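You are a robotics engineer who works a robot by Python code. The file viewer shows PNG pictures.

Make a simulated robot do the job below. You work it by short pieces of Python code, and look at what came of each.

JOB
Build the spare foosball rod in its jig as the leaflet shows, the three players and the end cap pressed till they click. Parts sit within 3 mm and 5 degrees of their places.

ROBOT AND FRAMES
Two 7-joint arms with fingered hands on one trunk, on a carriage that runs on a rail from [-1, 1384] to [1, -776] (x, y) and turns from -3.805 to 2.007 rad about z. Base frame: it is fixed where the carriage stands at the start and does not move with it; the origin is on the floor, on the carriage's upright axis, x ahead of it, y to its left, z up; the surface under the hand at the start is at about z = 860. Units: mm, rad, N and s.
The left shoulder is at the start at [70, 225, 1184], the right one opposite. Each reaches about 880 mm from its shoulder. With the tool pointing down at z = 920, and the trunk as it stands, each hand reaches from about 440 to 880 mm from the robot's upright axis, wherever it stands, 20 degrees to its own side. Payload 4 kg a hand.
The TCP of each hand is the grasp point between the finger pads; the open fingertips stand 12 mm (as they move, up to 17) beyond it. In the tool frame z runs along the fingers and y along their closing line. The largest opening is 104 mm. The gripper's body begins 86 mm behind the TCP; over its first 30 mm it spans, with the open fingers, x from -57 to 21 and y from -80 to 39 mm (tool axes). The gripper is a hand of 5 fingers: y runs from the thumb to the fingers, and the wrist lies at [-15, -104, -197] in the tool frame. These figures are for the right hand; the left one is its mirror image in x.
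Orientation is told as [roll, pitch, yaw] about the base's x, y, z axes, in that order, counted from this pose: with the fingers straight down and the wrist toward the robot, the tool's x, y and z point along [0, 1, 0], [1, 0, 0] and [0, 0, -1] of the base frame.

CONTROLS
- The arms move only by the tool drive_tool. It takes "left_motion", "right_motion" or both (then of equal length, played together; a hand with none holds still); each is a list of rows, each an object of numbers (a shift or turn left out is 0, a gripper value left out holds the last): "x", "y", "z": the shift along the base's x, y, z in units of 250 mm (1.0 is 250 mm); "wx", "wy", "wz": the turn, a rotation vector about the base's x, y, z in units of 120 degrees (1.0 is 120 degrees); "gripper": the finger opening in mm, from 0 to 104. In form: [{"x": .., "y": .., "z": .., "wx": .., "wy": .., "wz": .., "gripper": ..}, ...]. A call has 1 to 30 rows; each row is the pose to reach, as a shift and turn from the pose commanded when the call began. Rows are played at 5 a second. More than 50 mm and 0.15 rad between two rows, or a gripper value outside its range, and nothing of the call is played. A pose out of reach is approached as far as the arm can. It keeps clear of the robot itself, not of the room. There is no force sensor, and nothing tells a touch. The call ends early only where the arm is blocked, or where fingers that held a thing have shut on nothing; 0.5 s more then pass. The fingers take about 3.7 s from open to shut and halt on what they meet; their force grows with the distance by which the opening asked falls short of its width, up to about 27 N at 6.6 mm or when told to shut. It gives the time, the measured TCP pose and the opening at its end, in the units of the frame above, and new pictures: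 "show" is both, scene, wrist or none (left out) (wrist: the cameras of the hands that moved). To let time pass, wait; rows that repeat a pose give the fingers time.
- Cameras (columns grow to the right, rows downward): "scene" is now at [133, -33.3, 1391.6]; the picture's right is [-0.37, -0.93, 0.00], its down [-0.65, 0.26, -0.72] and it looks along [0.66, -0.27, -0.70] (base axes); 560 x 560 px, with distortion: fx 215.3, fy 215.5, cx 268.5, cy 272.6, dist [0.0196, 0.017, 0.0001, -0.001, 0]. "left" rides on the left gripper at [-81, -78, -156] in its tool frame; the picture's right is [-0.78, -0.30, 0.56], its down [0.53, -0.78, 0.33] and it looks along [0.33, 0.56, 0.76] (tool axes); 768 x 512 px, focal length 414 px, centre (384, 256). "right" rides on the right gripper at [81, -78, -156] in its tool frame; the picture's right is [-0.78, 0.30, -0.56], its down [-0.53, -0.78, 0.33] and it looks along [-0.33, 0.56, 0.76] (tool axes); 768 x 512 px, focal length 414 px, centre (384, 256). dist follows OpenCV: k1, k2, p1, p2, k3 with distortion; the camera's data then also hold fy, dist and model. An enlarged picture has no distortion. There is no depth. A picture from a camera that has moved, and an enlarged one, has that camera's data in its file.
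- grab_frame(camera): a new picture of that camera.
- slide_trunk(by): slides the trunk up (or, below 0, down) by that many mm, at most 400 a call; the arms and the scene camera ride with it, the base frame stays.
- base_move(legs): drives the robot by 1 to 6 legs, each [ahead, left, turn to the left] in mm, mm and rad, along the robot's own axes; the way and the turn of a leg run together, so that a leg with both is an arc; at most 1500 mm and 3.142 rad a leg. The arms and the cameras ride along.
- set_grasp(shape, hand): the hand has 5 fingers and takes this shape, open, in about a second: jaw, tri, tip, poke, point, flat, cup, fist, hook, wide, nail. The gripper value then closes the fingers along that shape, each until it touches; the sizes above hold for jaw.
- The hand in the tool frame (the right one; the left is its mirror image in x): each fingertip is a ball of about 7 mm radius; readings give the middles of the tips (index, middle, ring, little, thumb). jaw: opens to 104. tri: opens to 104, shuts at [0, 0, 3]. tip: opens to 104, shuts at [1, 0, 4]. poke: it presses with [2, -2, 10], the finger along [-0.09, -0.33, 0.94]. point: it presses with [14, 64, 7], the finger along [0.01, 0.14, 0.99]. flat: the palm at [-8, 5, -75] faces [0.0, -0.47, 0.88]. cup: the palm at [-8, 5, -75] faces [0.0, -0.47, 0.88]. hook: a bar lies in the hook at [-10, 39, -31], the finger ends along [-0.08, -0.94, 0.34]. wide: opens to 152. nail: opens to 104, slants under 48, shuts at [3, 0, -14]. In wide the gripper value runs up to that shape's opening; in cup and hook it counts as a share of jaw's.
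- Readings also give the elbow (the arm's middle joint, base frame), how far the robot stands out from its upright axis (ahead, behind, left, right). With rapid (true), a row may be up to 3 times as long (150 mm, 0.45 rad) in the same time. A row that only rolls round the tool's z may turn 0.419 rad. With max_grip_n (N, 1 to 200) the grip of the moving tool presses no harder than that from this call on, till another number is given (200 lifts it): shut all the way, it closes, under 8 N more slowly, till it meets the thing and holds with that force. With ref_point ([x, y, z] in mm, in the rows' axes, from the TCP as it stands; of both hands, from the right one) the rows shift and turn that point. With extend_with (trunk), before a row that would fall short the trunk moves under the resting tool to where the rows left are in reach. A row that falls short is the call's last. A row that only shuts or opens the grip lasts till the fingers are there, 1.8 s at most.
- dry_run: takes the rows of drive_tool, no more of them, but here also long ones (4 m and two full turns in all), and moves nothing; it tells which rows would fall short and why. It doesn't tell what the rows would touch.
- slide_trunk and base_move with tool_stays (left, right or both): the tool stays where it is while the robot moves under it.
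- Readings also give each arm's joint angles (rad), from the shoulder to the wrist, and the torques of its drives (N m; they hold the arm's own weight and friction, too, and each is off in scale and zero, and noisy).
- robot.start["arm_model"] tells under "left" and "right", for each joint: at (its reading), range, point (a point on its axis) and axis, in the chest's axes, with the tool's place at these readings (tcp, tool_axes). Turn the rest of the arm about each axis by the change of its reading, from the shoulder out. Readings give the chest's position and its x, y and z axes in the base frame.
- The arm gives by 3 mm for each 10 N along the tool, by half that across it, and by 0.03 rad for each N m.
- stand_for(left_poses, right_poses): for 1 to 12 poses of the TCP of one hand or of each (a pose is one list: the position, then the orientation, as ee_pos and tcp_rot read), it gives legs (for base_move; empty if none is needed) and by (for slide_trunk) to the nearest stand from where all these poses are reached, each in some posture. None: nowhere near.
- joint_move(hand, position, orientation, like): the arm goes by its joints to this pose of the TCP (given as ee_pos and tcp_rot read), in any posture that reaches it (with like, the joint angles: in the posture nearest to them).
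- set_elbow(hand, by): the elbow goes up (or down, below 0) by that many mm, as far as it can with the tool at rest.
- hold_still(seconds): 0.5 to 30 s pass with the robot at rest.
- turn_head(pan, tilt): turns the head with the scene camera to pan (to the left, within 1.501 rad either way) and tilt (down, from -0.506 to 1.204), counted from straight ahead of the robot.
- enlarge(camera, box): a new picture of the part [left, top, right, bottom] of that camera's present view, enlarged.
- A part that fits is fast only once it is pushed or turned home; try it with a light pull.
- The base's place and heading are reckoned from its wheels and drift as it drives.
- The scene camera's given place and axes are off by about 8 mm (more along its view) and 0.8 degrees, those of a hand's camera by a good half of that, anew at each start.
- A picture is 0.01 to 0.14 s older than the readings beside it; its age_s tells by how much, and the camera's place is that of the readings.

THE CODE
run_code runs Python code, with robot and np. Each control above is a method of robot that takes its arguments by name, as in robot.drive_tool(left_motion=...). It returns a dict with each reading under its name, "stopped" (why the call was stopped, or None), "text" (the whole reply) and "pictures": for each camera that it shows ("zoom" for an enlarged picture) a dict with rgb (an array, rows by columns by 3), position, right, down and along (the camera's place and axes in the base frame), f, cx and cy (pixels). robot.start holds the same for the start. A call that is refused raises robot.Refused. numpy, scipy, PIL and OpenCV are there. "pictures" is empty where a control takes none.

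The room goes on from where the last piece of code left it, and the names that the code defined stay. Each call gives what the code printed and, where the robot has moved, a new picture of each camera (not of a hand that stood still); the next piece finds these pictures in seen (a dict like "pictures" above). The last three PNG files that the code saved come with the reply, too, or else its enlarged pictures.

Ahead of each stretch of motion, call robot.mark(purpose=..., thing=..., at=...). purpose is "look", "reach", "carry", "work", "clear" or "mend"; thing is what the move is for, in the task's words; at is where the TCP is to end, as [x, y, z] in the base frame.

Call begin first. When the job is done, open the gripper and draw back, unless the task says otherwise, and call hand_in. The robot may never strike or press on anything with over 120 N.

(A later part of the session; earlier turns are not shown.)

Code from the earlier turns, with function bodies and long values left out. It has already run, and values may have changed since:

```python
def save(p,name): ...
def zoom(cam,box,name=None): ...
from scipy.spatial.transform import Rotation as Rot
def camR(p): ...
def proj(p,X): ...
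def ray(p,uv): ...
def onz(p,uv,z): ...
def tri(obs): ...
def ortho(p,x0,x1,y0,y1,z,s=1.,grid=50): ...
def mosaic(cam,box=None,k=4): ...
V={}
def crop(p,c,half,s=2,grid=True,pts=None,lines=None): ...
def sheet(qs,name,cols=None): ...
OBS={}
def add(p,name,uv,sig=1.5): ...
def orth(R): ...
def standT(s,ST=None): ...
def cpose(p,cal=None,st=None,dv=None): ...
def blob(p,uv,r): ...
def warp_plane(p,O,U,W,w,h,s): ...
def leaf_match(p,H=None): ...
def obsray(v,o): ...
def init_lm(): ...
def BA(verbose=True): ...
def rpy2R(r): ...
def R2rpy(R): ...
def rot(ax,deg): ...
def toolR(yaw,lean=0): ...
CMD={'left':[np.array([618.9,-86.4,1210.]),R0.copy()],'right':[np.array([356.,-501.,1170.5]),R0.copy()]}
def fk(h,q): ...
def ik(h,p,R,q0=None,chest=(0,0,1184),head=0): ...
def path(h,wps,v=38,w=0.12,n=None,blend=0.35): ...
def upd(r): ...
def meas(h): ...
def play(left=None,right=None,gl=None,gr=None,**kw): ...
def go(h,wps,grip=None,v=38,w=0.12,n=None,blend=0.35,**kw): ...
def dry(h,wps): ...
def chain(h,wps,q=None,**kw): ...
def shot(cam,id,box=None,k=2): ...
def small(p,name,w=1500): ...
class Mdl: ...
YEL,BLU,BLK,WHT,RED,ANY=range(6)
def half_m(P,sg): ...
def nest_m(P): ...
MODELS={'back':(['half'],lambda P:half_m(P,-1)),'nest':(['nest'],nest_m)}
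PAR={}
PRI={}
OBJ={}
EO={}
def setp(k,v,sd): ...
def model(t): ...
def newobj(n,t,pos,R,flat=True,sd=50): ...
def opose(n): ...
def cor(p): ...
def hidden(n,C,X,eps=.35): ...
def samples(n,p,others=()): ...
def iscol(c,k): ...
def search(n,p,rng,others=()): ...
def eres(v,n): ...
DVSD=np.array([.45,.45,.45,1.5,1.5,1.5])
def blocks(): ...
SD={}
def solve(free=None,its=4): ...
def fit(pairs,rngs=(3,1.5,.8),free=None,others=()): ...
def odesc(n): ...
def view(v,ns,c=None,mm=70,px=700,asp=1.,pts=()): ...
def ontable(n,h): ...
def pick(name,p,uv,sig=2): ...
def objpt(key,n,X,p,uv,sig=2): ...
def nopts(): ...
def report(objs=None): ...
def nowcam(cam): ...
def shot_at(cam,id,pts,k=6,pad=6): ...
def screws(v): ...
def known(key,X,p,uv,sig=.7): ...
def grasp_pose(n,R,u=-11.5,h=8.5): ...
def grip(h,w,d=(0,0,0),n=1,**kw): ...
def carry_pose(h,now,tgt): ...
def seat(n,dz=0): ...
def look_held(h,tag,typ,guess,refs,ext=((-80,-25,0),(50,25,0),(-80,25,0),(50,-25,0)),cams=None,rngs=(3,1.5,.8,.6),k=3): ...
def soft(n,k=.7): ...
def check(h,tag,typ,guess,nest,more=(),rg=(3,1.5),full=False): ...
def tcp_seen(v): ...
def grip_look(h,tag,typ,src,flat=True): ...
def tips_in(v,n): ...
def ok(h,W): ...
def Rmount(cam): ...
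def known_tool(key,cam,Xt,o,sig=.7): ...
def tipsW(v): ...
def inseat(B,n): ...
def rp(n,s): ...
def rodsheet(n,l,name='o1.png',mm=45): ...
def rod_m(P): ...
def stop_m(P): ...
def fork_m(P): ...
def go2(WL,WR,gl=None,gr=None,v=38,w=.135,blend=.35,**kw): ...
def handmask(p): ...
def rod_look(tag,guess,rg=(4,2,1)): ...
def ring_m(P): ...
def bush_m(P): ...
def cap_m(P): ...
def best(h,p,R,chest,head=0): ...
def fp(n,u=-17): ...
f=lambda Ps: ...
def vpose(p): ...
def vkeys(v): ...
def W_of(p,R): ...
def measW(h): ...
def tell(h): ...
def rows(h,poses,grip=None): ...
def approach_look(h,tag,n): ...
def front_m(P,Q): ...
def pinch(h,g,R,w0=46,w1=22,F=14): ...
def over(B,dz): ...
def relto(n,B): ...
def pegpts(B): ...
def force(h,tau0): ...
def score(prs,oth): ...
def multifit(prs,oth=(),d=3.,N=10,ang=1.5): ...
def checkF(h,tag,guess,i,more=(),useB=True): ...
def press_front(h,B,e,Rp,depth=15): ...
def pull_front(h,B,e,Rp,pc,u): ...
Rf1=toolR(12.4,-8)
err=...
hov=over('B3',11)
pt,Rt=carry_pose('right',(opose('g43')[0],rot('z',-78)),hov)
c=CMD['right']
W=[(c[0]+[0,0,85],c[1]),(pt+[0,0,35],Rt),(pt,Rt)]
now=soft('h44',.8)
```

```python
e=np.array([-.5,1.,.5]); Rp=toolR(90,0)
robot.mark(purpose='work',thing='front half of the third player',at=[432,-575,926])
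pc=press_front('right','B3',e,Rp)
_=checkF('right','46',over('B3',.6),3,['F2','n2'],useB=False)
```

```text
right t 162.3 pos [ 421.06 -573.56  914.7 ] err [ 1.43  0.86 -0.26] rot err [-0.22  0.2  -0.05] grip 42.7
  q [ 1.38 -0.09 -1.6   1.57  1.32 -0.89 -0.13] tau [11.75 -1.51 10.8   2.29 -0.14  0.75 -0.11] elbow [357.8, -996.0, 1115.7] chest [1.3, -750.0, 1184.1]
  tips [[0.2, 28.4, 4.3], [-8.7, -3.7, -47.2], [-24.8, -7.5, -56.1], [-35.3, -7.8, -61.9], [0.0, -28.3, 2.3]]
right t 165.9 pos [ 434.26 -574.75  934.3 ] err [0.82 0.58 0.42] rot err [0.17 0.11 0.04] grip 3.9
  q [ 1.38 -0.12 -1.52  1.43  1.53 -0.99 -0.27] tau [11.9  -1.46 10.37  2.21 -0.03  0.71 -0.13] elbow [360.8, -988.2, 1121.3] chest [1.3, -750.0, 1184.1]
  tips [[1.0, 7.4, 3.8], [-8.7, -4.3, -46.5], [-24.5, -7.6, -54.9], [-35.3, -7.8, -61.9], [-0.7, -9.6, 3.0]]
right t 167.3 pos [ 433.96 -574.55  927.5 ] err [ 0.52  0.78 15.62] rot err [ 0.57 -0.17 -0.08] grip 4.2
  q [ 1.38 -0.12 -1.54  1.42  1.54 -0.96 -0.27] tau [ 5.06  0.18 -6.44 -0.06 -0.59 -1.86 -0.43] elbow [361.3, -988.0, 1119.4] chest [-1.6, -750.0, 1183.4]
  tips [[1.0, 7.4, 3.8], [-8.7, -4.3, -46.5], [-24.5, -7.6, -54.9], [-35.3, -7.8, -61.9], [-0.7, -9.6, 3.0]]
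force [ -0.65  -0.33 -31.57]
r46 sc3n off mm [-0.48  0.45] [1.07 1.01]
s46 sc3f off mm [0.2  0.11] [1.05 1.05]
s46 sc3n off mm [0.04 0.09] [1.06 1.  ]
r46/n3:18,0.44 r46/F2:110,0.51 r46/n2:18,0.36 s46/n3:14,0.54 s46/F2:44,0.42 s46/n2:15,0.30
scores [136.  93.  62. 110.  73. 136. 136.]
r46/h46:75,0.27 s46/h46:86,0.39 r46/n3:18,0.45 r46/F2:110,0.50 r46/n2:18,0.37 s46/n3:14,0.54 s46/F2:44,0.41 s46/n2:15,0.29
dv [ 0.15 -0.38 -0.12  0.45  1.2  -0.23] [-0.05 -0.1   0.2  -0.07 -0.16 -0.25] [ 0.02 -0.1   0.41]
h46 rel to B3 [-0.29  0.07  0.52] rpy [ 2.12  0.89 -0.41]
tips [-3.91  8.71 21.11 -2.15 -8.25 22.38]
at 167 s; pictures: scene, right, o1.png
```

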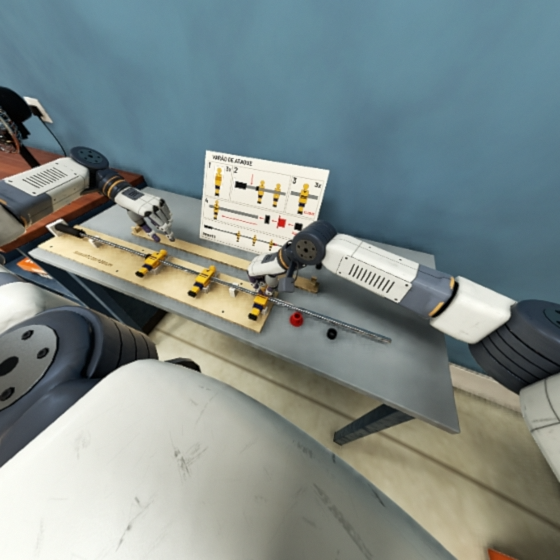

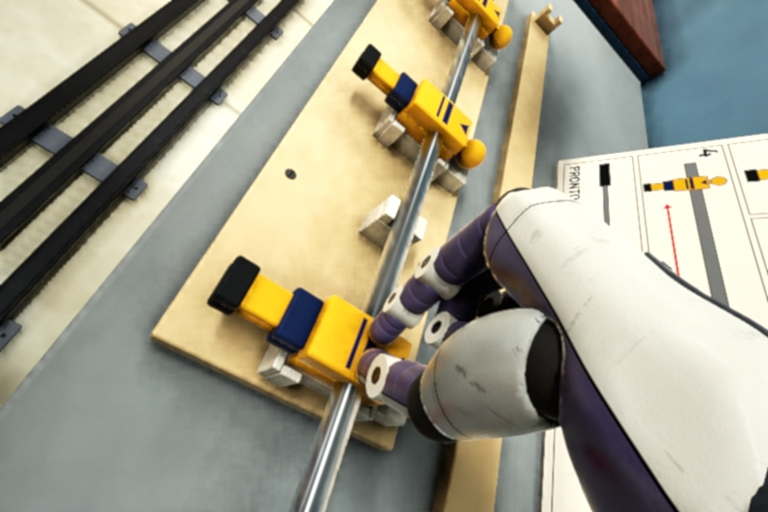

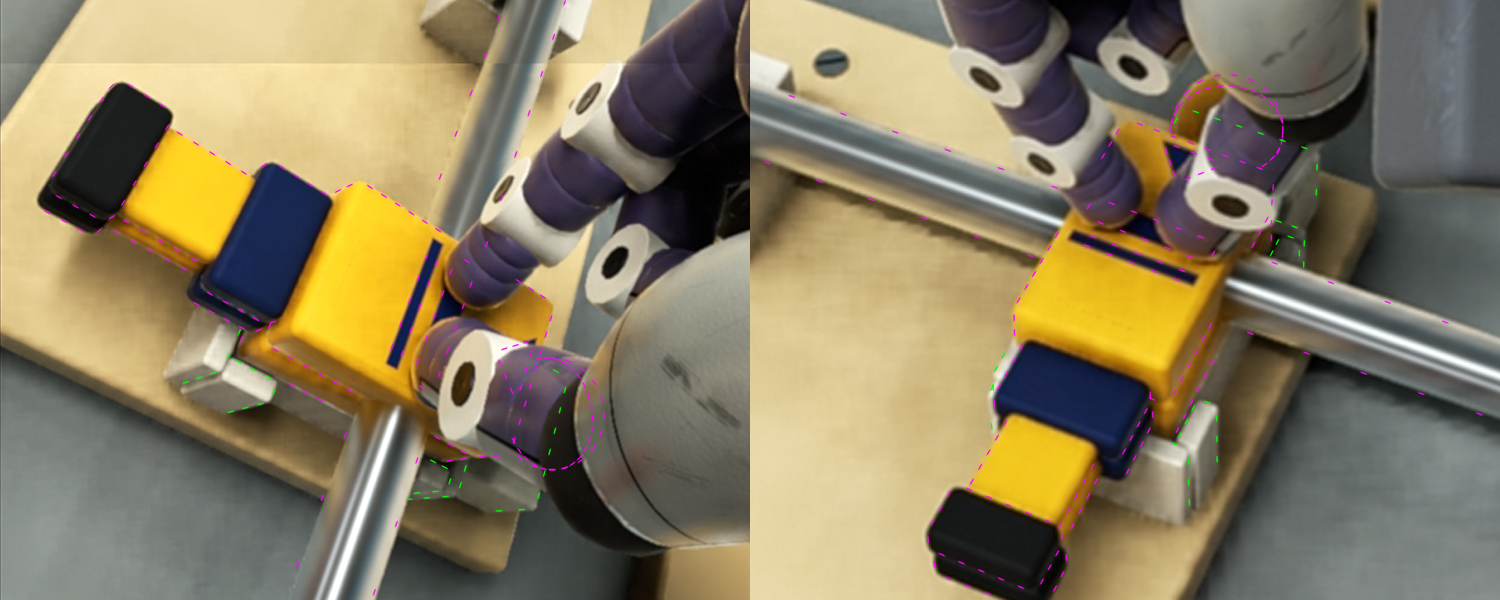

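```python
play(right=[(pc+[-.5,0,-17.5],Rp),(pc+[-1,0,-20],Rp)])
_=checkF('right','47',over('B3',.6),3,['F2','n2'],useB=False)
shot_at('left','l47',[opose('B3')[0]+[-80,0,0],opose('B3')[0]+[50,0,0]],k=6); setp(('dv','l47'),np.zeros(6),DVSD)
_=sheet([view(v,[],opose('B3')[0]+[-20,0,0],65,750,.7) for v in('s46','s47','r47','l47')],'o1.png',2)
```

```text
right t 168.2 pos [ 434.05 -577.52  926.6 ] err [ 1.61 -2.19 19.72] rot err [ 0.29 -0.23 -0.14] grip 3.2
  q [ 1.38 -0.13 -1.54  1.42  1.53 -0.96 -0.27] tau [  3.18  -2.1  -11.15  -0.91  -0.8   -1.44  -0.51] elbow [361.3, -988.0, 1119.4] chest [-3.6, -751.4, 1183.5]
  tips [[2.8, 4.0, 3.0], [-8.5, -4.7, -50.2], [-25.8, -6.9, -58.4], [-36.0, -7.2, -65.2], [-0.4, -6.7, 2.4]]
r47 sc3n off mm [0.22 0.41] [1.05 0.99]
s47 sc3f off mm [-0.08  0.07] [1.07 1.04]
s47 sc3n off mm [-0.07  0.15] [1.04 1.03]
r47/n3:17,0.30 r47/F2:109,0.55 r47/n2:17,0.42 s47/n3:18,0.81 s47/F2:48,0.40 s47/n2:14,0.23
scores [126.  94.  53. 101.  68. 125. 126.]
r47/h47:75,0.30 s47/h47:81,0.44 r47/n3:18,0.46 r47/F2:109,0.52 r47/n2:17,0.40 s47/n3:17,0.33 s47/F2:48,0.36 s47/n2:14,0.21
dv [-0.11 -0.44 -0.01  0.31 -0.17 -1.13] [-0.03  0.05  0.23  0.18  0.01 -0.29] [ 0.02 -0.08  0.45]
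h47 rel to B3 [-0.14  0.18  0.25] rpy [ 1.97  0.98 -0.41]
tips [-6.19  2.28 21.38 -2.97 -8.38 22.35]
at 168 s; pictures: scene, o1.png
```

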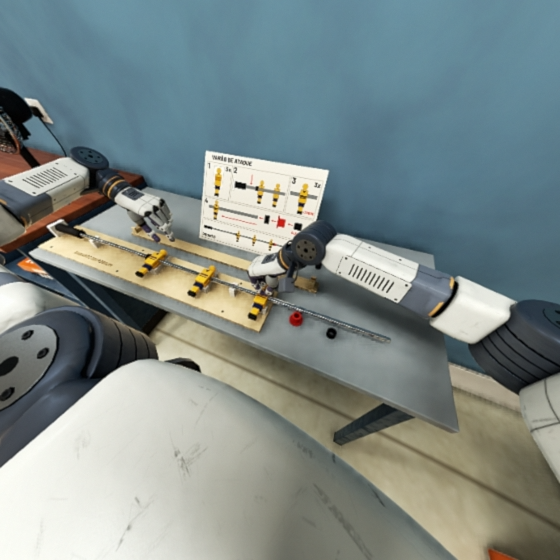

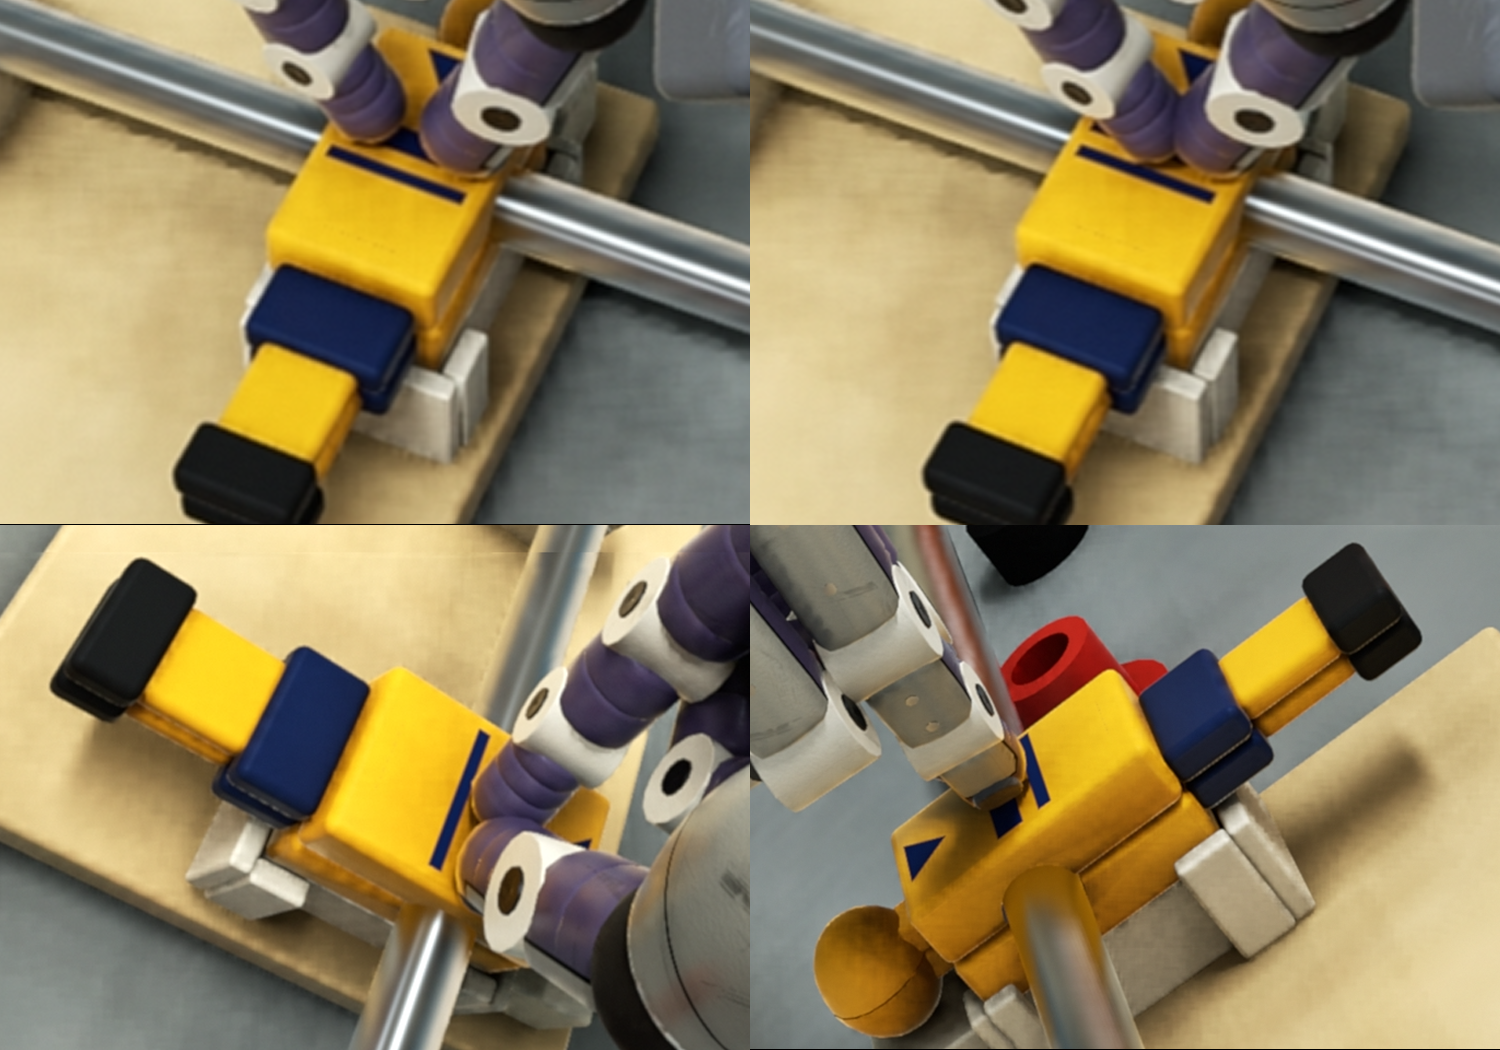

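```python
gp=pull_front('right','B3',e,Rp,pc,-19)
_=checkF('right','48',over('B3',1.2),3,['F2','n2'],useB=False)
shot_at('left','l48',[opose('B3')[0]+[-80,0,0],opose('B3')[0]+[50,0,0]],k=6); setp(('dv','l48'),np.zeros(6),DVSD)
_=sheet([view(v,[],opose('B3')[0]+[-20,0,0],65,750,.7) for v in('l47','l48')],'o1.png',2)
```

```text
right t 169.9 pos [ 428.94 -574.29  933.7 ] err [1.9  1.04 0.82] rot err [ 0.17  0.17 -0.13] grip 43.3
  q [ 1.39 -0.12 -1.53  1.46  1.53 -0.98 -0.24] tau [11.5  -1.68 10.5   1.87  0.    0.7  -0.2 ] elbow [361.2, -992.0, 1123.1] chest [0.6, -749.3, 1185.0]
  tips [[0.1, 28.5, 4.0], [-8.3, -4.9, -46.4], [-24.9, -7.0, -56.4], [-35.4, -8.4, -61.9], [-0.6, -29.9, 2.9]]
right t 173.1 pos [ 418.24 -574.09  916.5 ] err [ 0.76  1.23 -0.43] rot err [ 0.17  0.17 -0.02] grip 28.2
  q [ 1.36 -0.11 -1.56  1.48  1.49 -0.95 -0.21] tau [12.06 -1.44 11.79  2.76  0.01  0.91 -0.15] elbow [358.7, -991.2, 1112.7] chest [0.9, -749.2, 1184.9]
  tips [[-0.2, 20.2, 3.6], [-8.9, -3.9, -56.9], [-24.1, -7.0, -63.8], [-35.9, -6.9, -68.7], [0.5, -20.5, 2.5]]
r48 sc3n off mm [-0.05 -1.54] [1.07 1.02]
s48 sc3f off mm [0.05 0.  ] [1.01 0.97]
s48 sc3n off mm [0.02 0.01] [1.03 1.03]
r48/n3:13,0.89 r48/F2:109,0.45 r48/n2:19,0.19 s48/n3:11,0.43 s48/F2:42,0.49 s48/n2:14,0.27
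scores [128. 128.  67. 128.  80. 128.  86.]
r48/h48:70,0.20 s48/h48:71,0.21 r48/n3:10,0.43 r48/F2:109,0.41 r48/n2:18,0.18 s48/n3:12,0.44 s48/F2:42,0.43 s48/n2:14,0.29
dv [ 0.14  0.67 -0.05 -2.04 -0.16 -2.34] [-0.07  0.01  0.05 -0.04  0.01  0.17] [ 0.07 -0.19  0.55]
h48 rel to B3 [-0.53 -0.23  1.79] rpy [ 0.91  3.24 -0.12]
tips [-18.23  21.13   7.62 -19.   -19.55   9.28]
at 173 s; pictures: scene, right, left, o1.png
```

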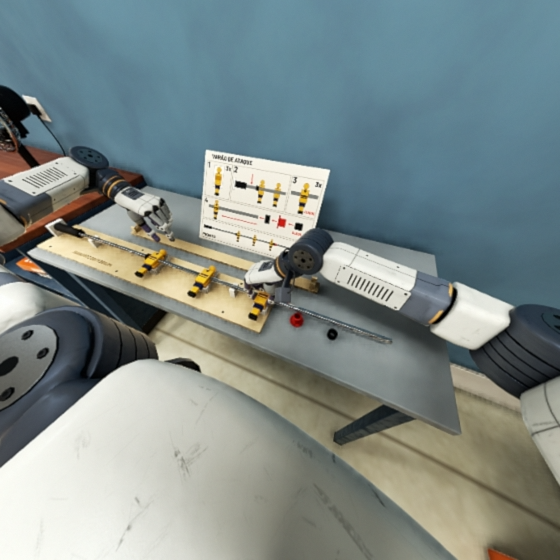

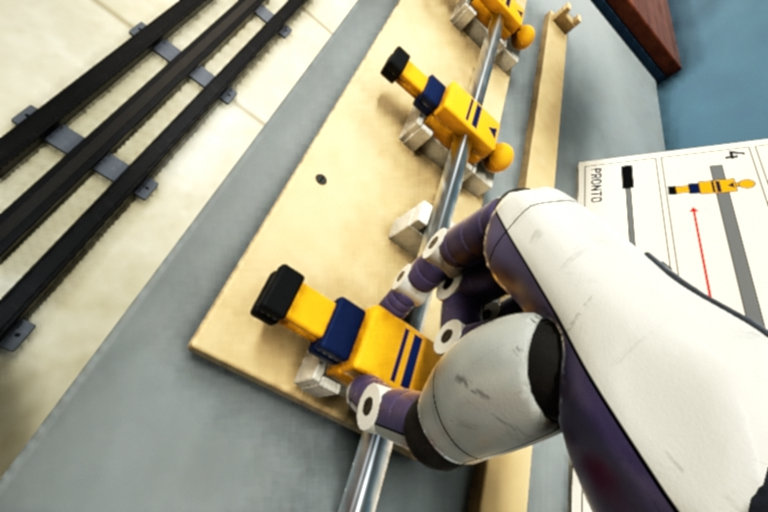

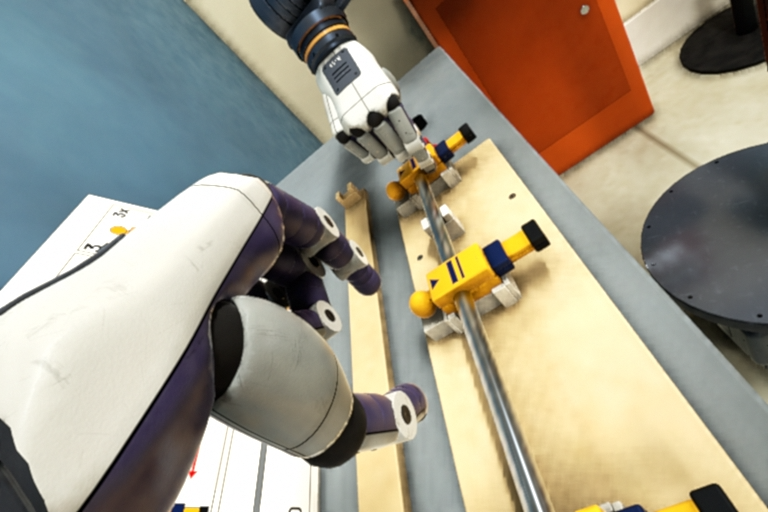

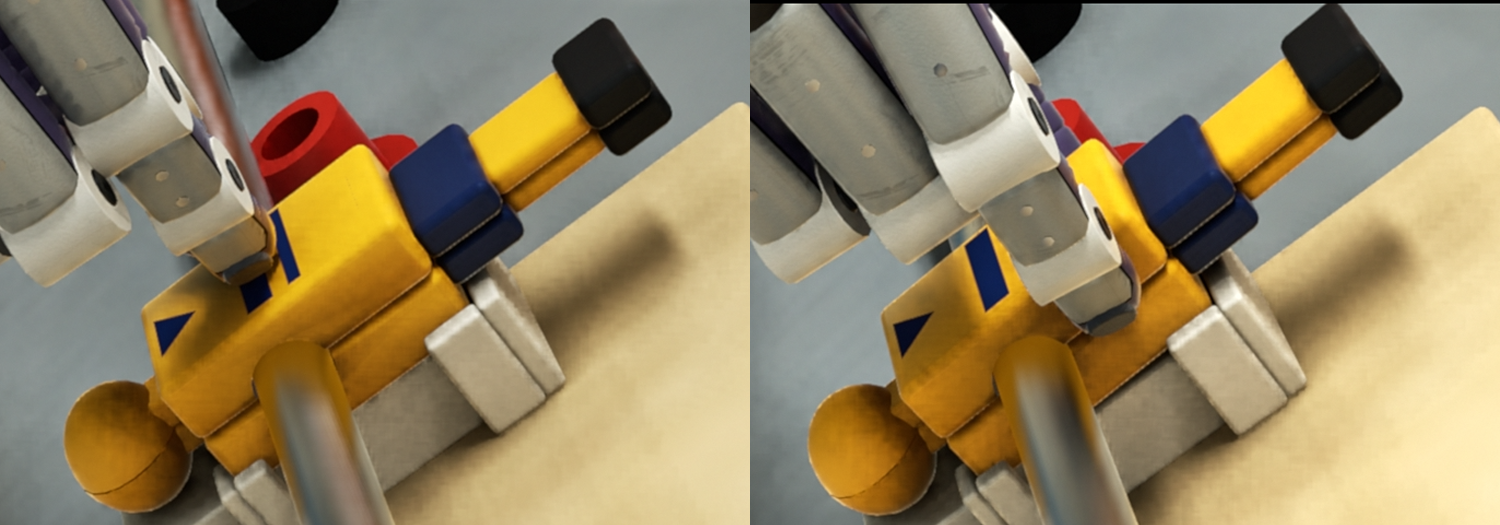

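```python
robot.mark(purpose='clear',thing='third player',at=(gp+[0,0,35]).tolist())
play(right=[(gp+[0,0,1.1],Rp),(gp+[0,0,-.7],Rp),(gp+[0,0,-.7],Rp)],gr=[22,22,42])
Rk=toolR(90,-45); gk=grasp_pose('ring0',Rk,0,9.2); c=CMD['right']; Rt=toolR(0,45)
W=[(c[0]+[-5,0,45],c[1]),(gk+[-42,5,55],Rk),(gk+[-16,0,20],Rk)]
W2=[(gk,Rk),(gk+[-45,0,20],Rk),((385,-900,935),toolR(30,10)),((435,-935,905),Rt),((435,-880,902),Rt),((435,-860,902),toolR(0,18)),((435,-602,902),toolR(0,18))]
if ok('right',W+W2):
    robot.mark(purpose='reach',thing='black ring',at=gk.tolist())
    go('right',W,grip=40,w=.135); err=approach_look('right','49','ring0')
```

```text
right t 174.9 pos [ 418.37 -575.06  914.3 ] err [0.89 0.26 0.77] rot err [ 0.17  0.17 -0.01] grip 42.2
  q [ 1.35 -0.11 -1.56  1.49  1.48 -0.95 -0.21] tau [11.51 -1.75 10.33  2.35 -0.05  0.7  -0.15] elbow [357.5, -990.6, 1111.4] chest [0.7, -749.3, 1185.0]
  tips [[-0.5, 27.9, 3.9], [-8.6, -4.1, -47.9], [-24.6, -6.4, -57.0], [-35.9, -8.3, -62.7], [-0.2, -28.5, 3.2]]
every row is in reach
right t 177.6 pos [ 401.98 -773.46  890.9 ] err [-0.6  1.6 -0. ] rot err [ 0.11  0.19 -0.01] grip 40.4
  q [ 1.27  0.54 -1.83  2.31  0.22 -0.89  0.16] tau [ 9.34  1.29  8.29  4.16 -0.5   0.39 -0.15] elbow [273.1, -1198.9, 1089.5] chest [0.5, -749.4, 1185.1]
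  tips [[0.1, 26.8, 3.6], [-9.3, -4.3, -46.7], [-24.9, -6.7, -55.1], [-36.5, -8.3, -62.3], [0.3, -27.0, 3.1]]
r49/ring0:24,0.13
r49/ring0:24,0.13
ring0 [ 420.96 -775.03  859.26] rpy [-0.  0. -0.] +- [0.23 0.22 0.23 0.   0.   0.01]
[-0.11  0.27 -0.06 -0.69 -0.23 -0.07] err [-1.02  1.62 -0.07] stand [ 0.07 -0.2   0.56]
at 178 s; pictures: scene, right, o1.png
```

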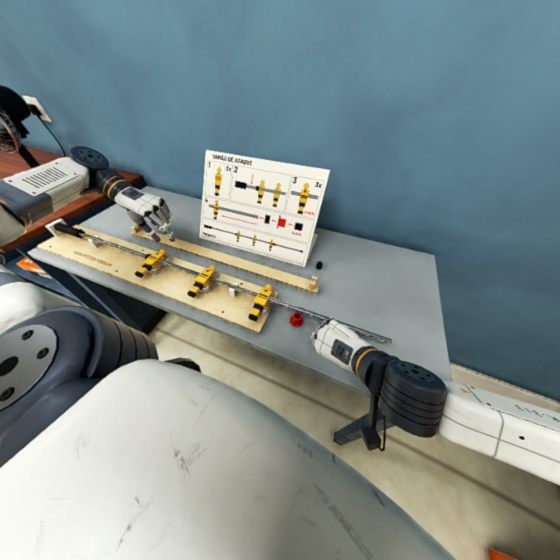

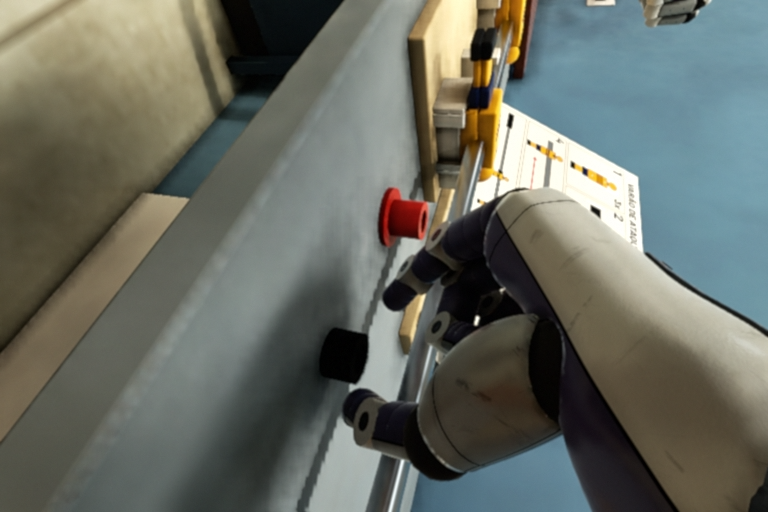

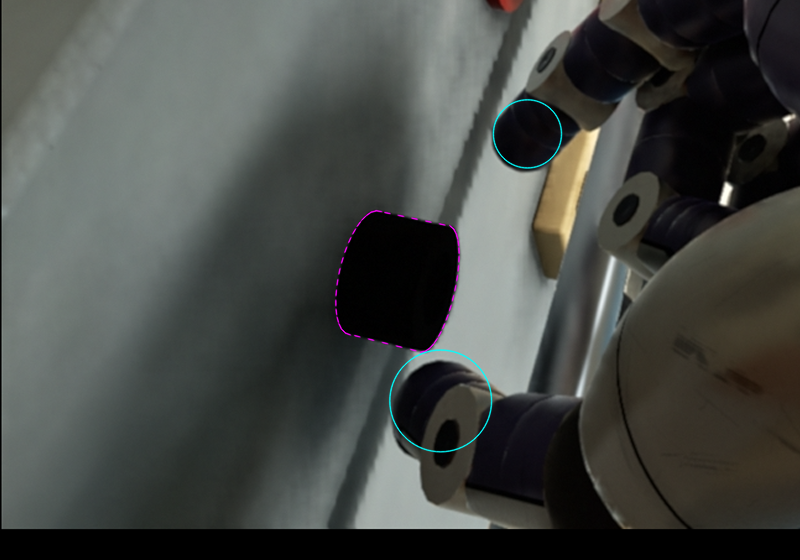

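```python
shot('scene','s49',[25,205,425,355],k=6); handmask(shot('left','l49',[372,70,560,400],k=6))
for v in('s49','l49'): setp(('dv',v),np.zeros(6),DVSD); screws(v)
for i in(1,2,3): newobj('P%d'%i,'front',*over('B%d'%i,.4),flat=False)
def newrod(n,src):
    newobj(n,'rod',*opose(src),flat=False); PRI['ob',n][1][:]=[1,1,.25,.02,.01,.15]
newrod('rodA','rod'); oth=['P1','P2','P3','B1','B2','B3','rodA']
prs=[('s49',n) for n in('P1','P2','P3','n1','n2','n3','rodA','stop','bush0','cap0')]+[('l49',n) for n in('P2','P3','n2','n3','rodA','k2')]
fit(prs,(2,1.2),lambda k:k in[('dv','s49'),('dv','l49')] or k[1] in('P1','P2','P3','rodA'),others=oth); fit(prs,(.8,.6),others=oth)
for i in(1,2,3): relto('P%d'%i,'n%d'%i)
L=PAR['sh','rod']; odesc('rodA'); print(rp('rodA',L[6]))
save(np.clip(255*(crop(V['r49'],proj(cor(V['r49']),opose('ring0')[0]+[0,0,8]),90,4)['rgb']/255.)**.5,0,255).astype(np.uint8),'o2.png')
g=grasp_pose('ring0',Rk,0,9.2)-err
ps=path('right',[(g+[-5,0,5],Rk),(g,Rk)],v=10)
play(right=ps+[ps[-1]],gr=[40]*len(ps)+[15],max_grip_n=12)
v='r50'; shot('right',v,[256,245,510,414],k=3); setp(('dv',v),np.zeros(6),DVSD)
_=sheet([view(v,['ring0'],mm=40,px=700,asp=.7,pts=tipsW(v))],'o1.png'); print(tips_in(v,'ring0'))
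```

```text
s49 sc1n off mm [-0.32  0.15] [1.13 1.06]
s49 sc2f off mm [-0.1   0.19] [1.08 1.03]
s49 sc2n off mm [-0.09  0.22] [1.1  1.04]
s49 sc3f off mm [ 0.16 -0.  ] [1.06 1.01]
s49 sc3n off mm [0.19 0.08] [1.05 1.02]
l49 sc3f off mm [-1.78  0.19] [1.13 1.02]
s49/P1:112,0.28 s49/P2:106,0.50 s49/P3:113,0.87 s49/n1:15,0.30 s49/n2:14,0.24 s49/n3:26,0.58 s49/rodA:199,0.29 s49/stop:24,0.09 s49/bush0:84,0.17 s49/cap0:40,0.23 l49/P2:73,0.47 l49/P3:97,0.49 l49/n2:25,2.32 l49/n3:12,3.24 l49/rodA:68,1.44 l49/k2:5,0.52
s49/P1:112,0.29 s49/P2:106,0.58 s49/P3:114,0.75 s49/n1:15,0.24 s49/n2:14,0.15 s49/n3:26,0.60 s49/rodA:199,0.28 s49/stop:24,0.09 s49/bush0:84,0.11 s49/cap0:40,0.23 l49/P2:63,0.37 l49/P3:102,0.43 l49/n2:13,3.40 l49/n3:6,0.56 l49/rodA:70,0.93 l49/k2:5,0.53
P1 rel to n1 [ 0.02 -0.18 13.59] rpy [-0.14  0.16  0.39]
P2 rel to n2 [ 0.33  0.08 13.22] rpy [ 0.11 -0.2  -0.55]
P3 rel to n3 [ 1.16  0.16 12.98] rpy [-0.75 -0.11 -0.69]
rodA [434.34 242.36 902.07] rpy [90.  -0.   0.1] +- [0.25 0.32 0.19 0.01 0.01 0.02]
[ 436.34 -902.07  902.01]
right t 180.0 pos [ 418.96 -776.02  871.7 ] err [-0.61  0.63  0.76] rot err [ 0.11  0.19 -0.14] grip 22.7
  q [ 1.24  0.54 -1.84  2.23  0.2  -0.82  0.15] tau [10.13  0.96  8.54  4.49 -0.56  0.31 -0.11] elbow [272.7, -1194.7, 1080.2] chest [0.7, -749.3, 1185.1]
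  tips [[1.9, 16.9, 3.7], [-8.1, -2.7, -52.9], [-25.5, -6.9, -60.8], [-35.7, -7.2, -66.9], [0.3, -18.2, 2.8]]
[[ -2.03  18.3    7.71]
 [ -1.58 -16.8    9.35]]
at 180 s; pictures: scene, right, o2.png, o1.png
```

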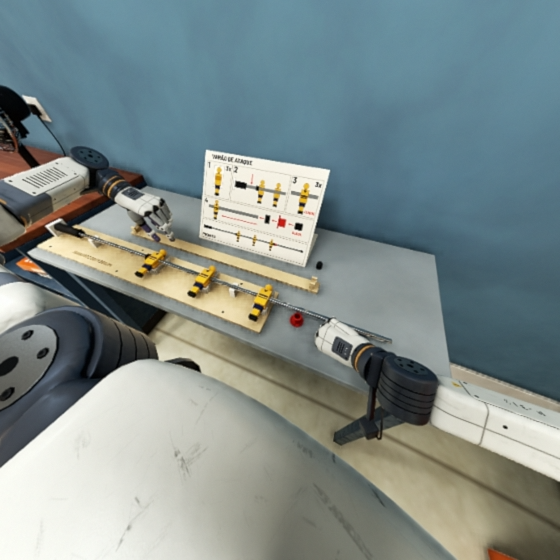

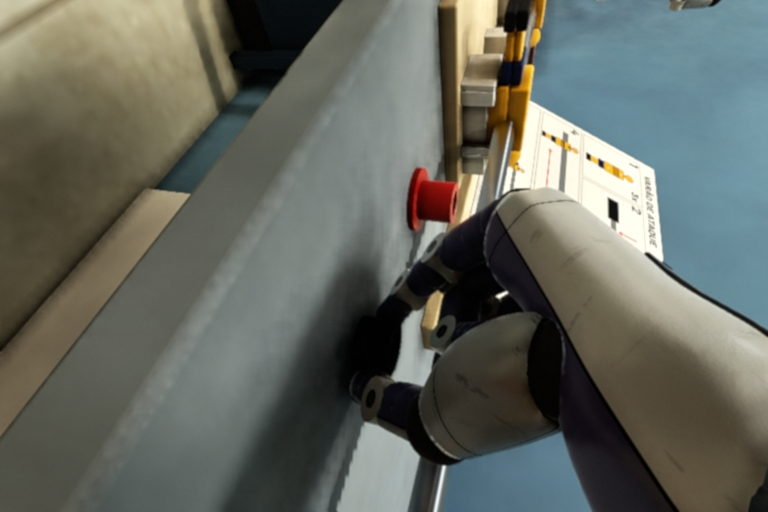

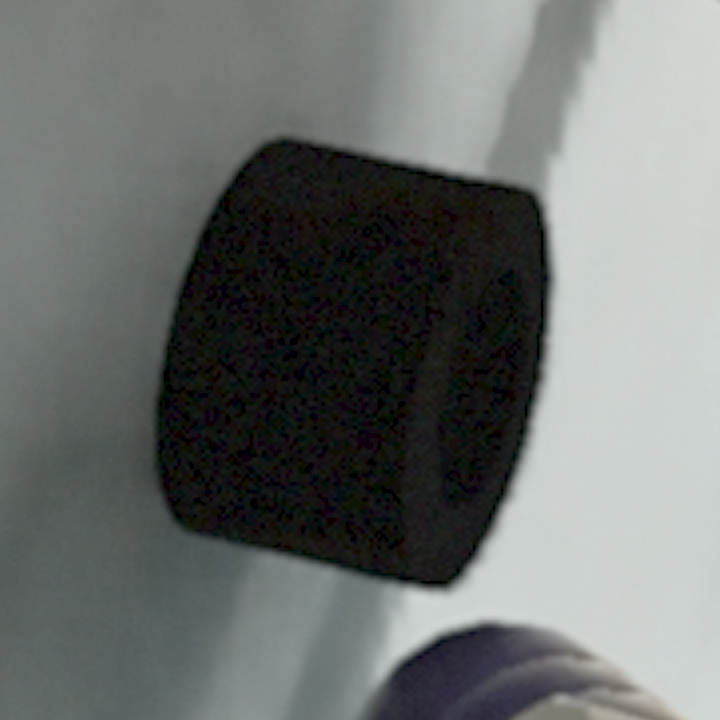

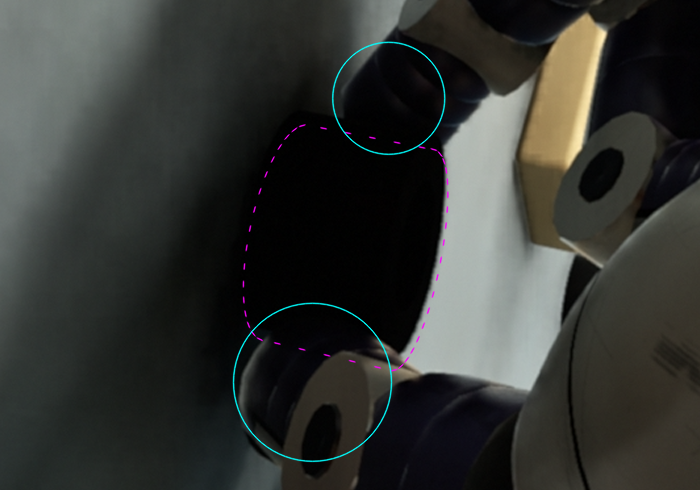

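```python
for k in [k for k in EO if k[0]=='l49']: del EO[k]
for k in [k for k in OBS if k[0]=='l49']: del OBS[k]
PAR['dv','l49'][:]=0
for i in(1,2,3): PRI['ob','P%d'%i][1][2:5]=[.3,.7,.5]
solve()
def endpose(gap,rod='rodA'):
    """pose of a part whose leading face is gap mm before the rod's end"""
    return rp(rod,PAR['sh','rod'][6]+gap),opose(rod)[1][:,2]
def align(h,n_or_pose,tgt):
    t,R=opose(n_or_pose) if isinstance(n_or_pose,str) else n_or_pose; a=R[:,2]; ax=np.cross(a,tgt[1]); s=np.linalg.norm(ax)
    D=Rot.from_rotvec(ax/max(s,1e-9)*np.arctan2(s,a@tgt[1])).as_matrix(); return tgt[0]+D@(CMD[h][0]-t),D@CMD[h][1]
c=[a.copy() for a in CMD['right']]; D=Rt@c[1].T; pt=endpose(12)[0]+D@(c[0]+err-opose('ring0')[0])-err
W=[(c[0]+[-14,0,5],Rk),(c[0]+[-45,-5,22],Rk),((385,-900,935),toolR(30,10)),(pt+[0,-18,2],Rt),(pt,Rt)]
robot.mark(purpose='carry',thing='black ring',at=(pt+[0,25,0]).tolist())
if ok('right',W): go('right',W,w=.135,v=30)
def end_shots(tag):
    vs=['r'+tag,'s'+tag,'l'+tag]; tip=endpose(0)[0]
    shot('right',vs[0],[200,230,452,396],k=3); shot_at('scene',vs[1],[tip+[0,-50,0],tip+[30,0,30],(350,-560,870),(480,-560,920)]); shot('left',vs[2],[345,55,480,225],k=6)
    for v in vs: setp(('dv',v),np.zeros(6),DVSD)
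    return vs
vs=end_shots('51'); newobj('h51','ring',endpose(12)[0],opose('rodA')[1],flat=False); PRI['ob','h51'][1][4]=.01
_=sheet([view(v,['h51','rodA'],endpose(8)[0],40,500) for v in vs]+[view('l51',['P3','n3','rodA','B3'],px=500),view('l49',['P2','n2','rodA'],px=500),view('s51',['P3','n3','rodA'],px=500)],'o1.png',3)
```

```text
every row is in reach
right t 184.7 pos [ 437.77 -926.95  905.9 ] err [0.63 0.52 1.12] rot err [ 0.15  0.23 -0.03] grip 23.0
  q [ 0.94  1.09 -1.34  2.13  1.   -0.47  1.21] tau [ 8.28  5.31  9.45  4.35 -0.27  0.89 -0.13] elbow [109.2, -1299.2, 1084.5] chest [0.7, -749.3, 1185.5]
  tips [[0.0, 18.1, 4.9], [-8.0, -2.0, -56.4], [-25.9, -3.5, -64.5], [-37.0, -6.7, -69.4], [-1.2, -17.5, 3.4]]
at 185 s; pictures: scene, right, o1.png
```

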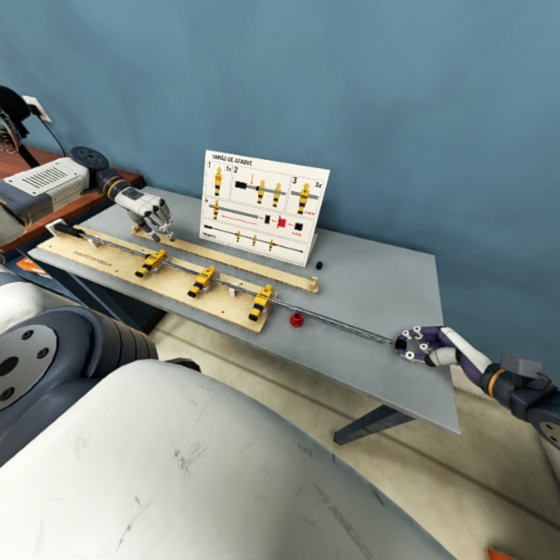

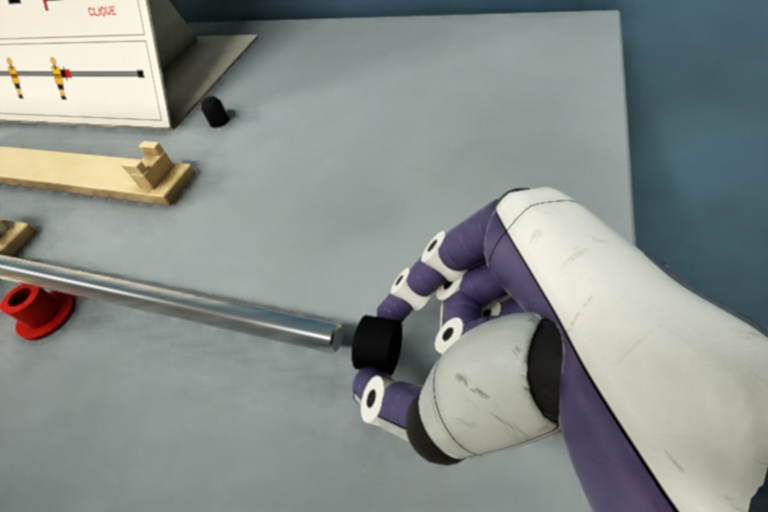

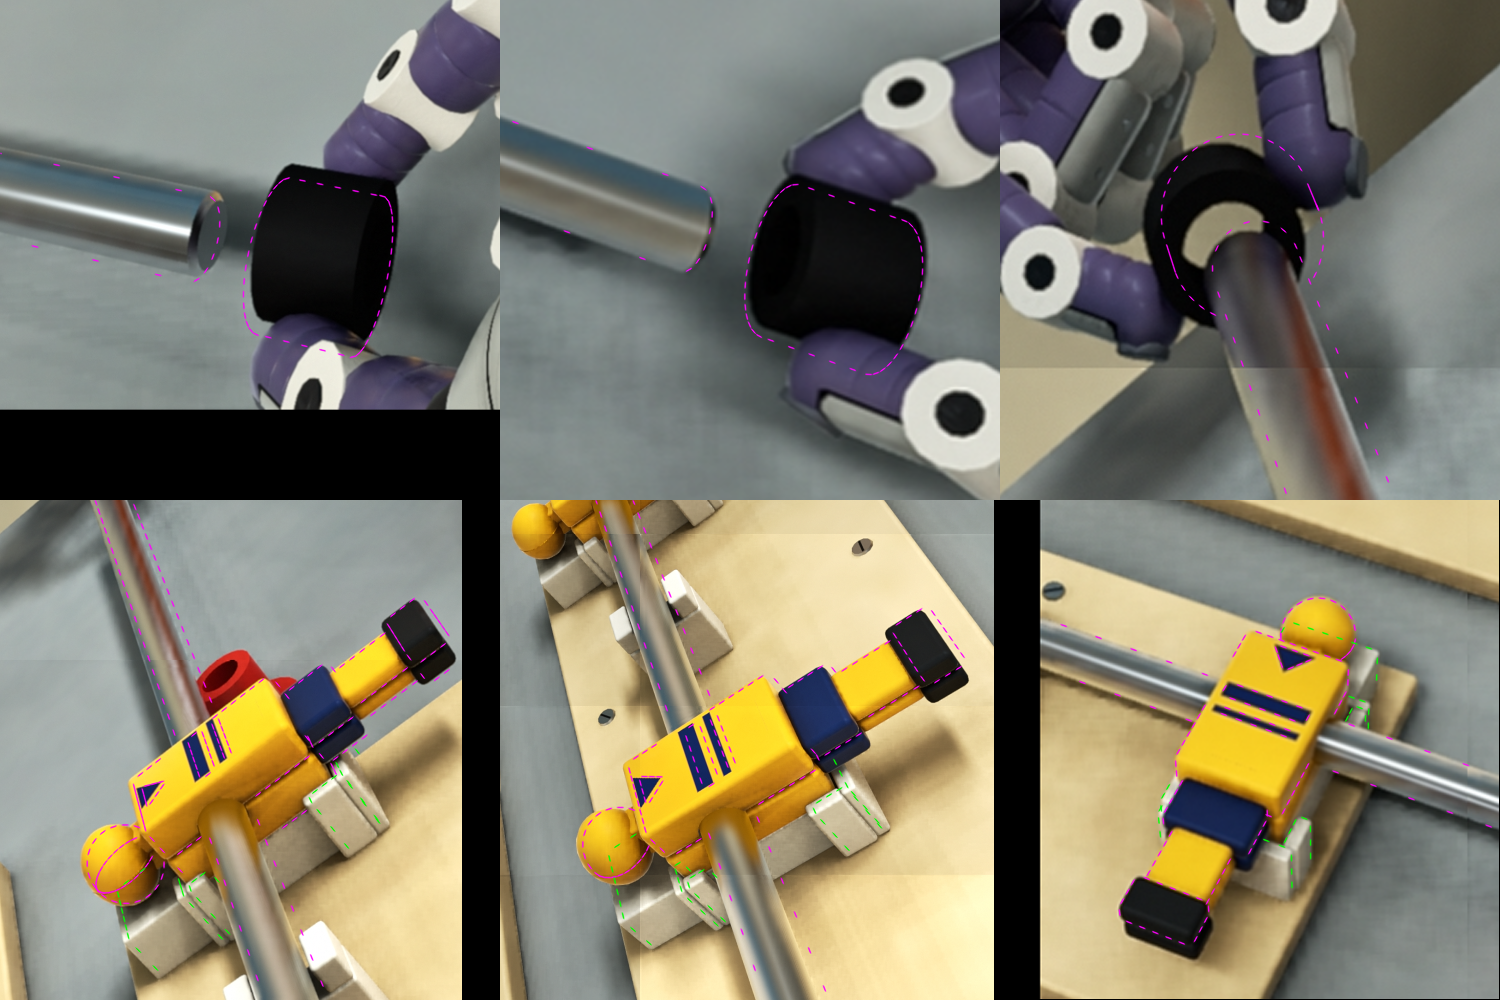

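```python
def tip_m(P):
    R,cl,cr=P; m=Mdl(); m.cyl((0,0),R,-300,-60,0,14,0,ANY); m.cyl((0,0),R,-60,-cl,0,18,0,ANY); m.rim([0,0,-cl],R,1,0,20,ANY); m.rim([0,0,0],cr,1,0,20,ANY,kind=1); return m
def ring2_m(P):
    R,H,r=P; m=ring_m(P); m.rim([0,0,0],r,-1,0,20,BLK,kind=1); m.rim([0,0,H],r,1,0,20,BLK,kind=1); return m
MODELS.update(tip=(['tip'],tip_m),ring2=(['ring'],ring2_m)); setp(('sh','tip'),[7,1.3,5.7],[.05,.5,.5])
def newtip(n,pose):
    newobj(n,'tip',*pose,flat=False); PRI['ob',n][1][:]=[1,1,.4,.05,.01,.1]
newtip('t51',(endpose(-.5)[0],opose('rodA')[1]))
oth=['P1','P2','P3','B1','B2','B3','rodA']
for v in('l49','l51'): PAR['dv',v][0]=1.8
prs=[('l49',n) for n in('P2','P3','n2','n3','k2')]+[('l51','P3'),('l51','n3'),('s51','P3'),('s51','n3'),('s51','bush0')]
fit(prs,(2,1.2),[('dv',v) for v in('l49','l51','s51')],others=oth); screws('l49'); fit(prs+[('s49','P3'),('s49','P2')],(1,.6),others=oth); print(PAR['dv','l49'],PAR['dv','l51'])
for i in(1,2,3): relto('P%d'%i,'n%d'%i)
def rel_end(n,tn):
    t,R=opose(n); tt,Rt_=opose(tn); a=Rt_[:,2]; d=t-tt; gap=d@a; off=d-gap*a; tl=np.degrees(R[:,2]-a)
    print(n,'gap %.2f  off x %.2f z %.2f  tail tilt x %.1f z %.1f deg'%(gap,off[0],off[2],tl[0],tl[2]),'tip',tt,'sd',SD.get(('ob',n))); return gap,off
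def end_fit(vs,n,tn,multi=True):
    o=[n,tn]
    fit([(v,tn) for v in vs],(2.5,1.5),[('dv',v) for v in vs]+[('ob',tn)],others=o)
    if multi: multifit([(v,n) for v in vs],o,d=2,N=7)
    fit([(v,m) for v in vs for m in o],(1,.7,.5),[('dv',v) for v in vs]+[('ob',tn),('ob',n),('sh','tip')]+[('sh',k) for k in MODELS[OBJ[n]['t']][0]],others=o); rel_end(n,tn)
    return sheet([view(v,o,(opose(tn)[0]+opose(n)[0])/2+[0,-5,0],32,500) for v in vs],'o1.png',3)
newobj('h51','ring2',endpose(12)[0]+[1.5,0,0],opose('rodA')[1],flat=False); PRI['ob','h51'][1][4]=.01
_=end_fit(vs,'h51','t51'); print(PAR['sh','tip'],PAR['sh','ring'],tips_in('r51','h51'))
```

```text
l49/P2:113,0.41 l49/P3:119,0.53 l49/n2:28,0.97 l49/n3:20,0.19 l49/k2:17,0.32 l51/P3:119,0.62 l51/n3:22,0.81 s51/P3:115,0.23 s51/n3:25,0.80 s51/bush0:84,0.14
l49 sc3f off mm [-0.02 -0.3 ] [1.13 1.02]
l49/P2:110,0.26 l49/P3:115,0.36 l49/n2:26,0.45 l49/n3:19,0.21 l49/k2:16,0.07 l51/P3:115,0.35 l51/n3:19,0.19 s51/P3:114,0.28 s51/n3:25,0.79 s51/bush0:84,0.15 s49/P3:114,0.31 s49/P2:107,0.19
[ 1.   -0.25 -0.7  -0.    1.32 -2.41] [ 0.42 -0.21 -0.34  0.27  2.28 -1.51]
P1 rel to n1 [ 0.33  0.4  13.08] rpy [-0.07  0.04  0.29]
P2 rel to n2 [ 0.49  0.16 13.11] rpy [ 0.01  0.12 -0.34]
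P3 rel to n3 [ 0.58  0.13 13.  ] rpy [-0.89  0.11 -0.59]
r51/t51:62,1.32 s51/t51:74,0.19 l51/t51:73,0.42
scores [77. 78. 80. 94. 87. 77. 80.]
r51/h51:17,0.39 r51/t51:55,0.22 s51/h51:42,0.20 s51/t51:74,0.18 l51/h51:44,0.21 l51/t51:72,0.42
h51 gap 11.36  off x 1.06 z 1.24  tail tilt x 1.0 z 0.3 deg tip [ 436.37 -902.86  901.67] sd [0.19 0.17 0.23 0.43 0.01 0.35]
[6.99 1.33 6.83] [12.38 16.28  7.42] [[ 17.9   -1.53  10.02]
 [-17.72  -1.18  11.26]]
at 185 s; pictures: o1.png
```

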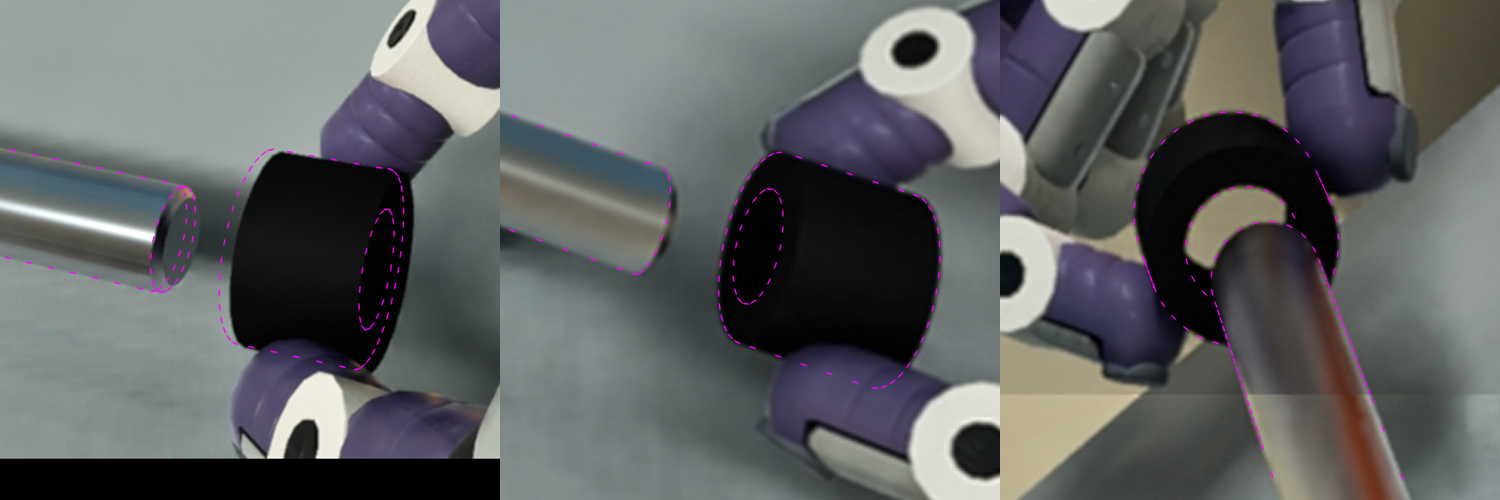

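```python
setp(('sh','tip'),[7,1.5,5.5],[.05,.15,.15]); EO.pop(('r51','t51'))
fit([('r51','h51')],(3,2.5,1.5),[('dv','r51')],others=['h51','t51']); o=['h51','t51']
fit([(v,m) for v in vs for m in o],(1,.7,.5,.4),[('dv',v) for v in vs]+[('ob','t51'),('ob','h51'),('sh','tip'),('sh','ring')],others=o); rel_end('h51','t51'); print(PAR['sh','tip'],PAR['sh','ring'],[PAR['dv',v] for v in vs])
_=sheet([view(v,o,endpose(11)[0],30,500) for v in vs],'o1.png',3)
q=view('s51',[],endpose(14)[0],22,600); save(np.clip(255*(q['rgb']/255.)**.45,0,255).astype(np.uint8),'o2.png')
```

```text
r51/h51:56,0.24
r51/h51:43,0.12 r51/t51:61,0.21 s51/h51:41,0.14 s51/t51:74,0.20 l51/h51:44,0.22 l51/t51:72,0.48
h51 gap 11.49  off x 1.05 z 1.15  tail tilt x 1.1 z 0.2 deg tip [ 436.37 -902.92  901.66] sd [0.18 0.17 0.22 0.29 0.01 0.28]
[6.99 1.33 5.59] [12.39 16.29  7.38] [array([-0.32,  0.71,  0.36, -1.37, -0.69, -0.05]), array([-0.13, -0.03,  0.03, -0.08,  0.22,  0.51]), array([ 0.77,  0.08, -0.42,  0.81,  1.63, -1.96])]
at 185 s; pictures: o1.png, o2.png
```

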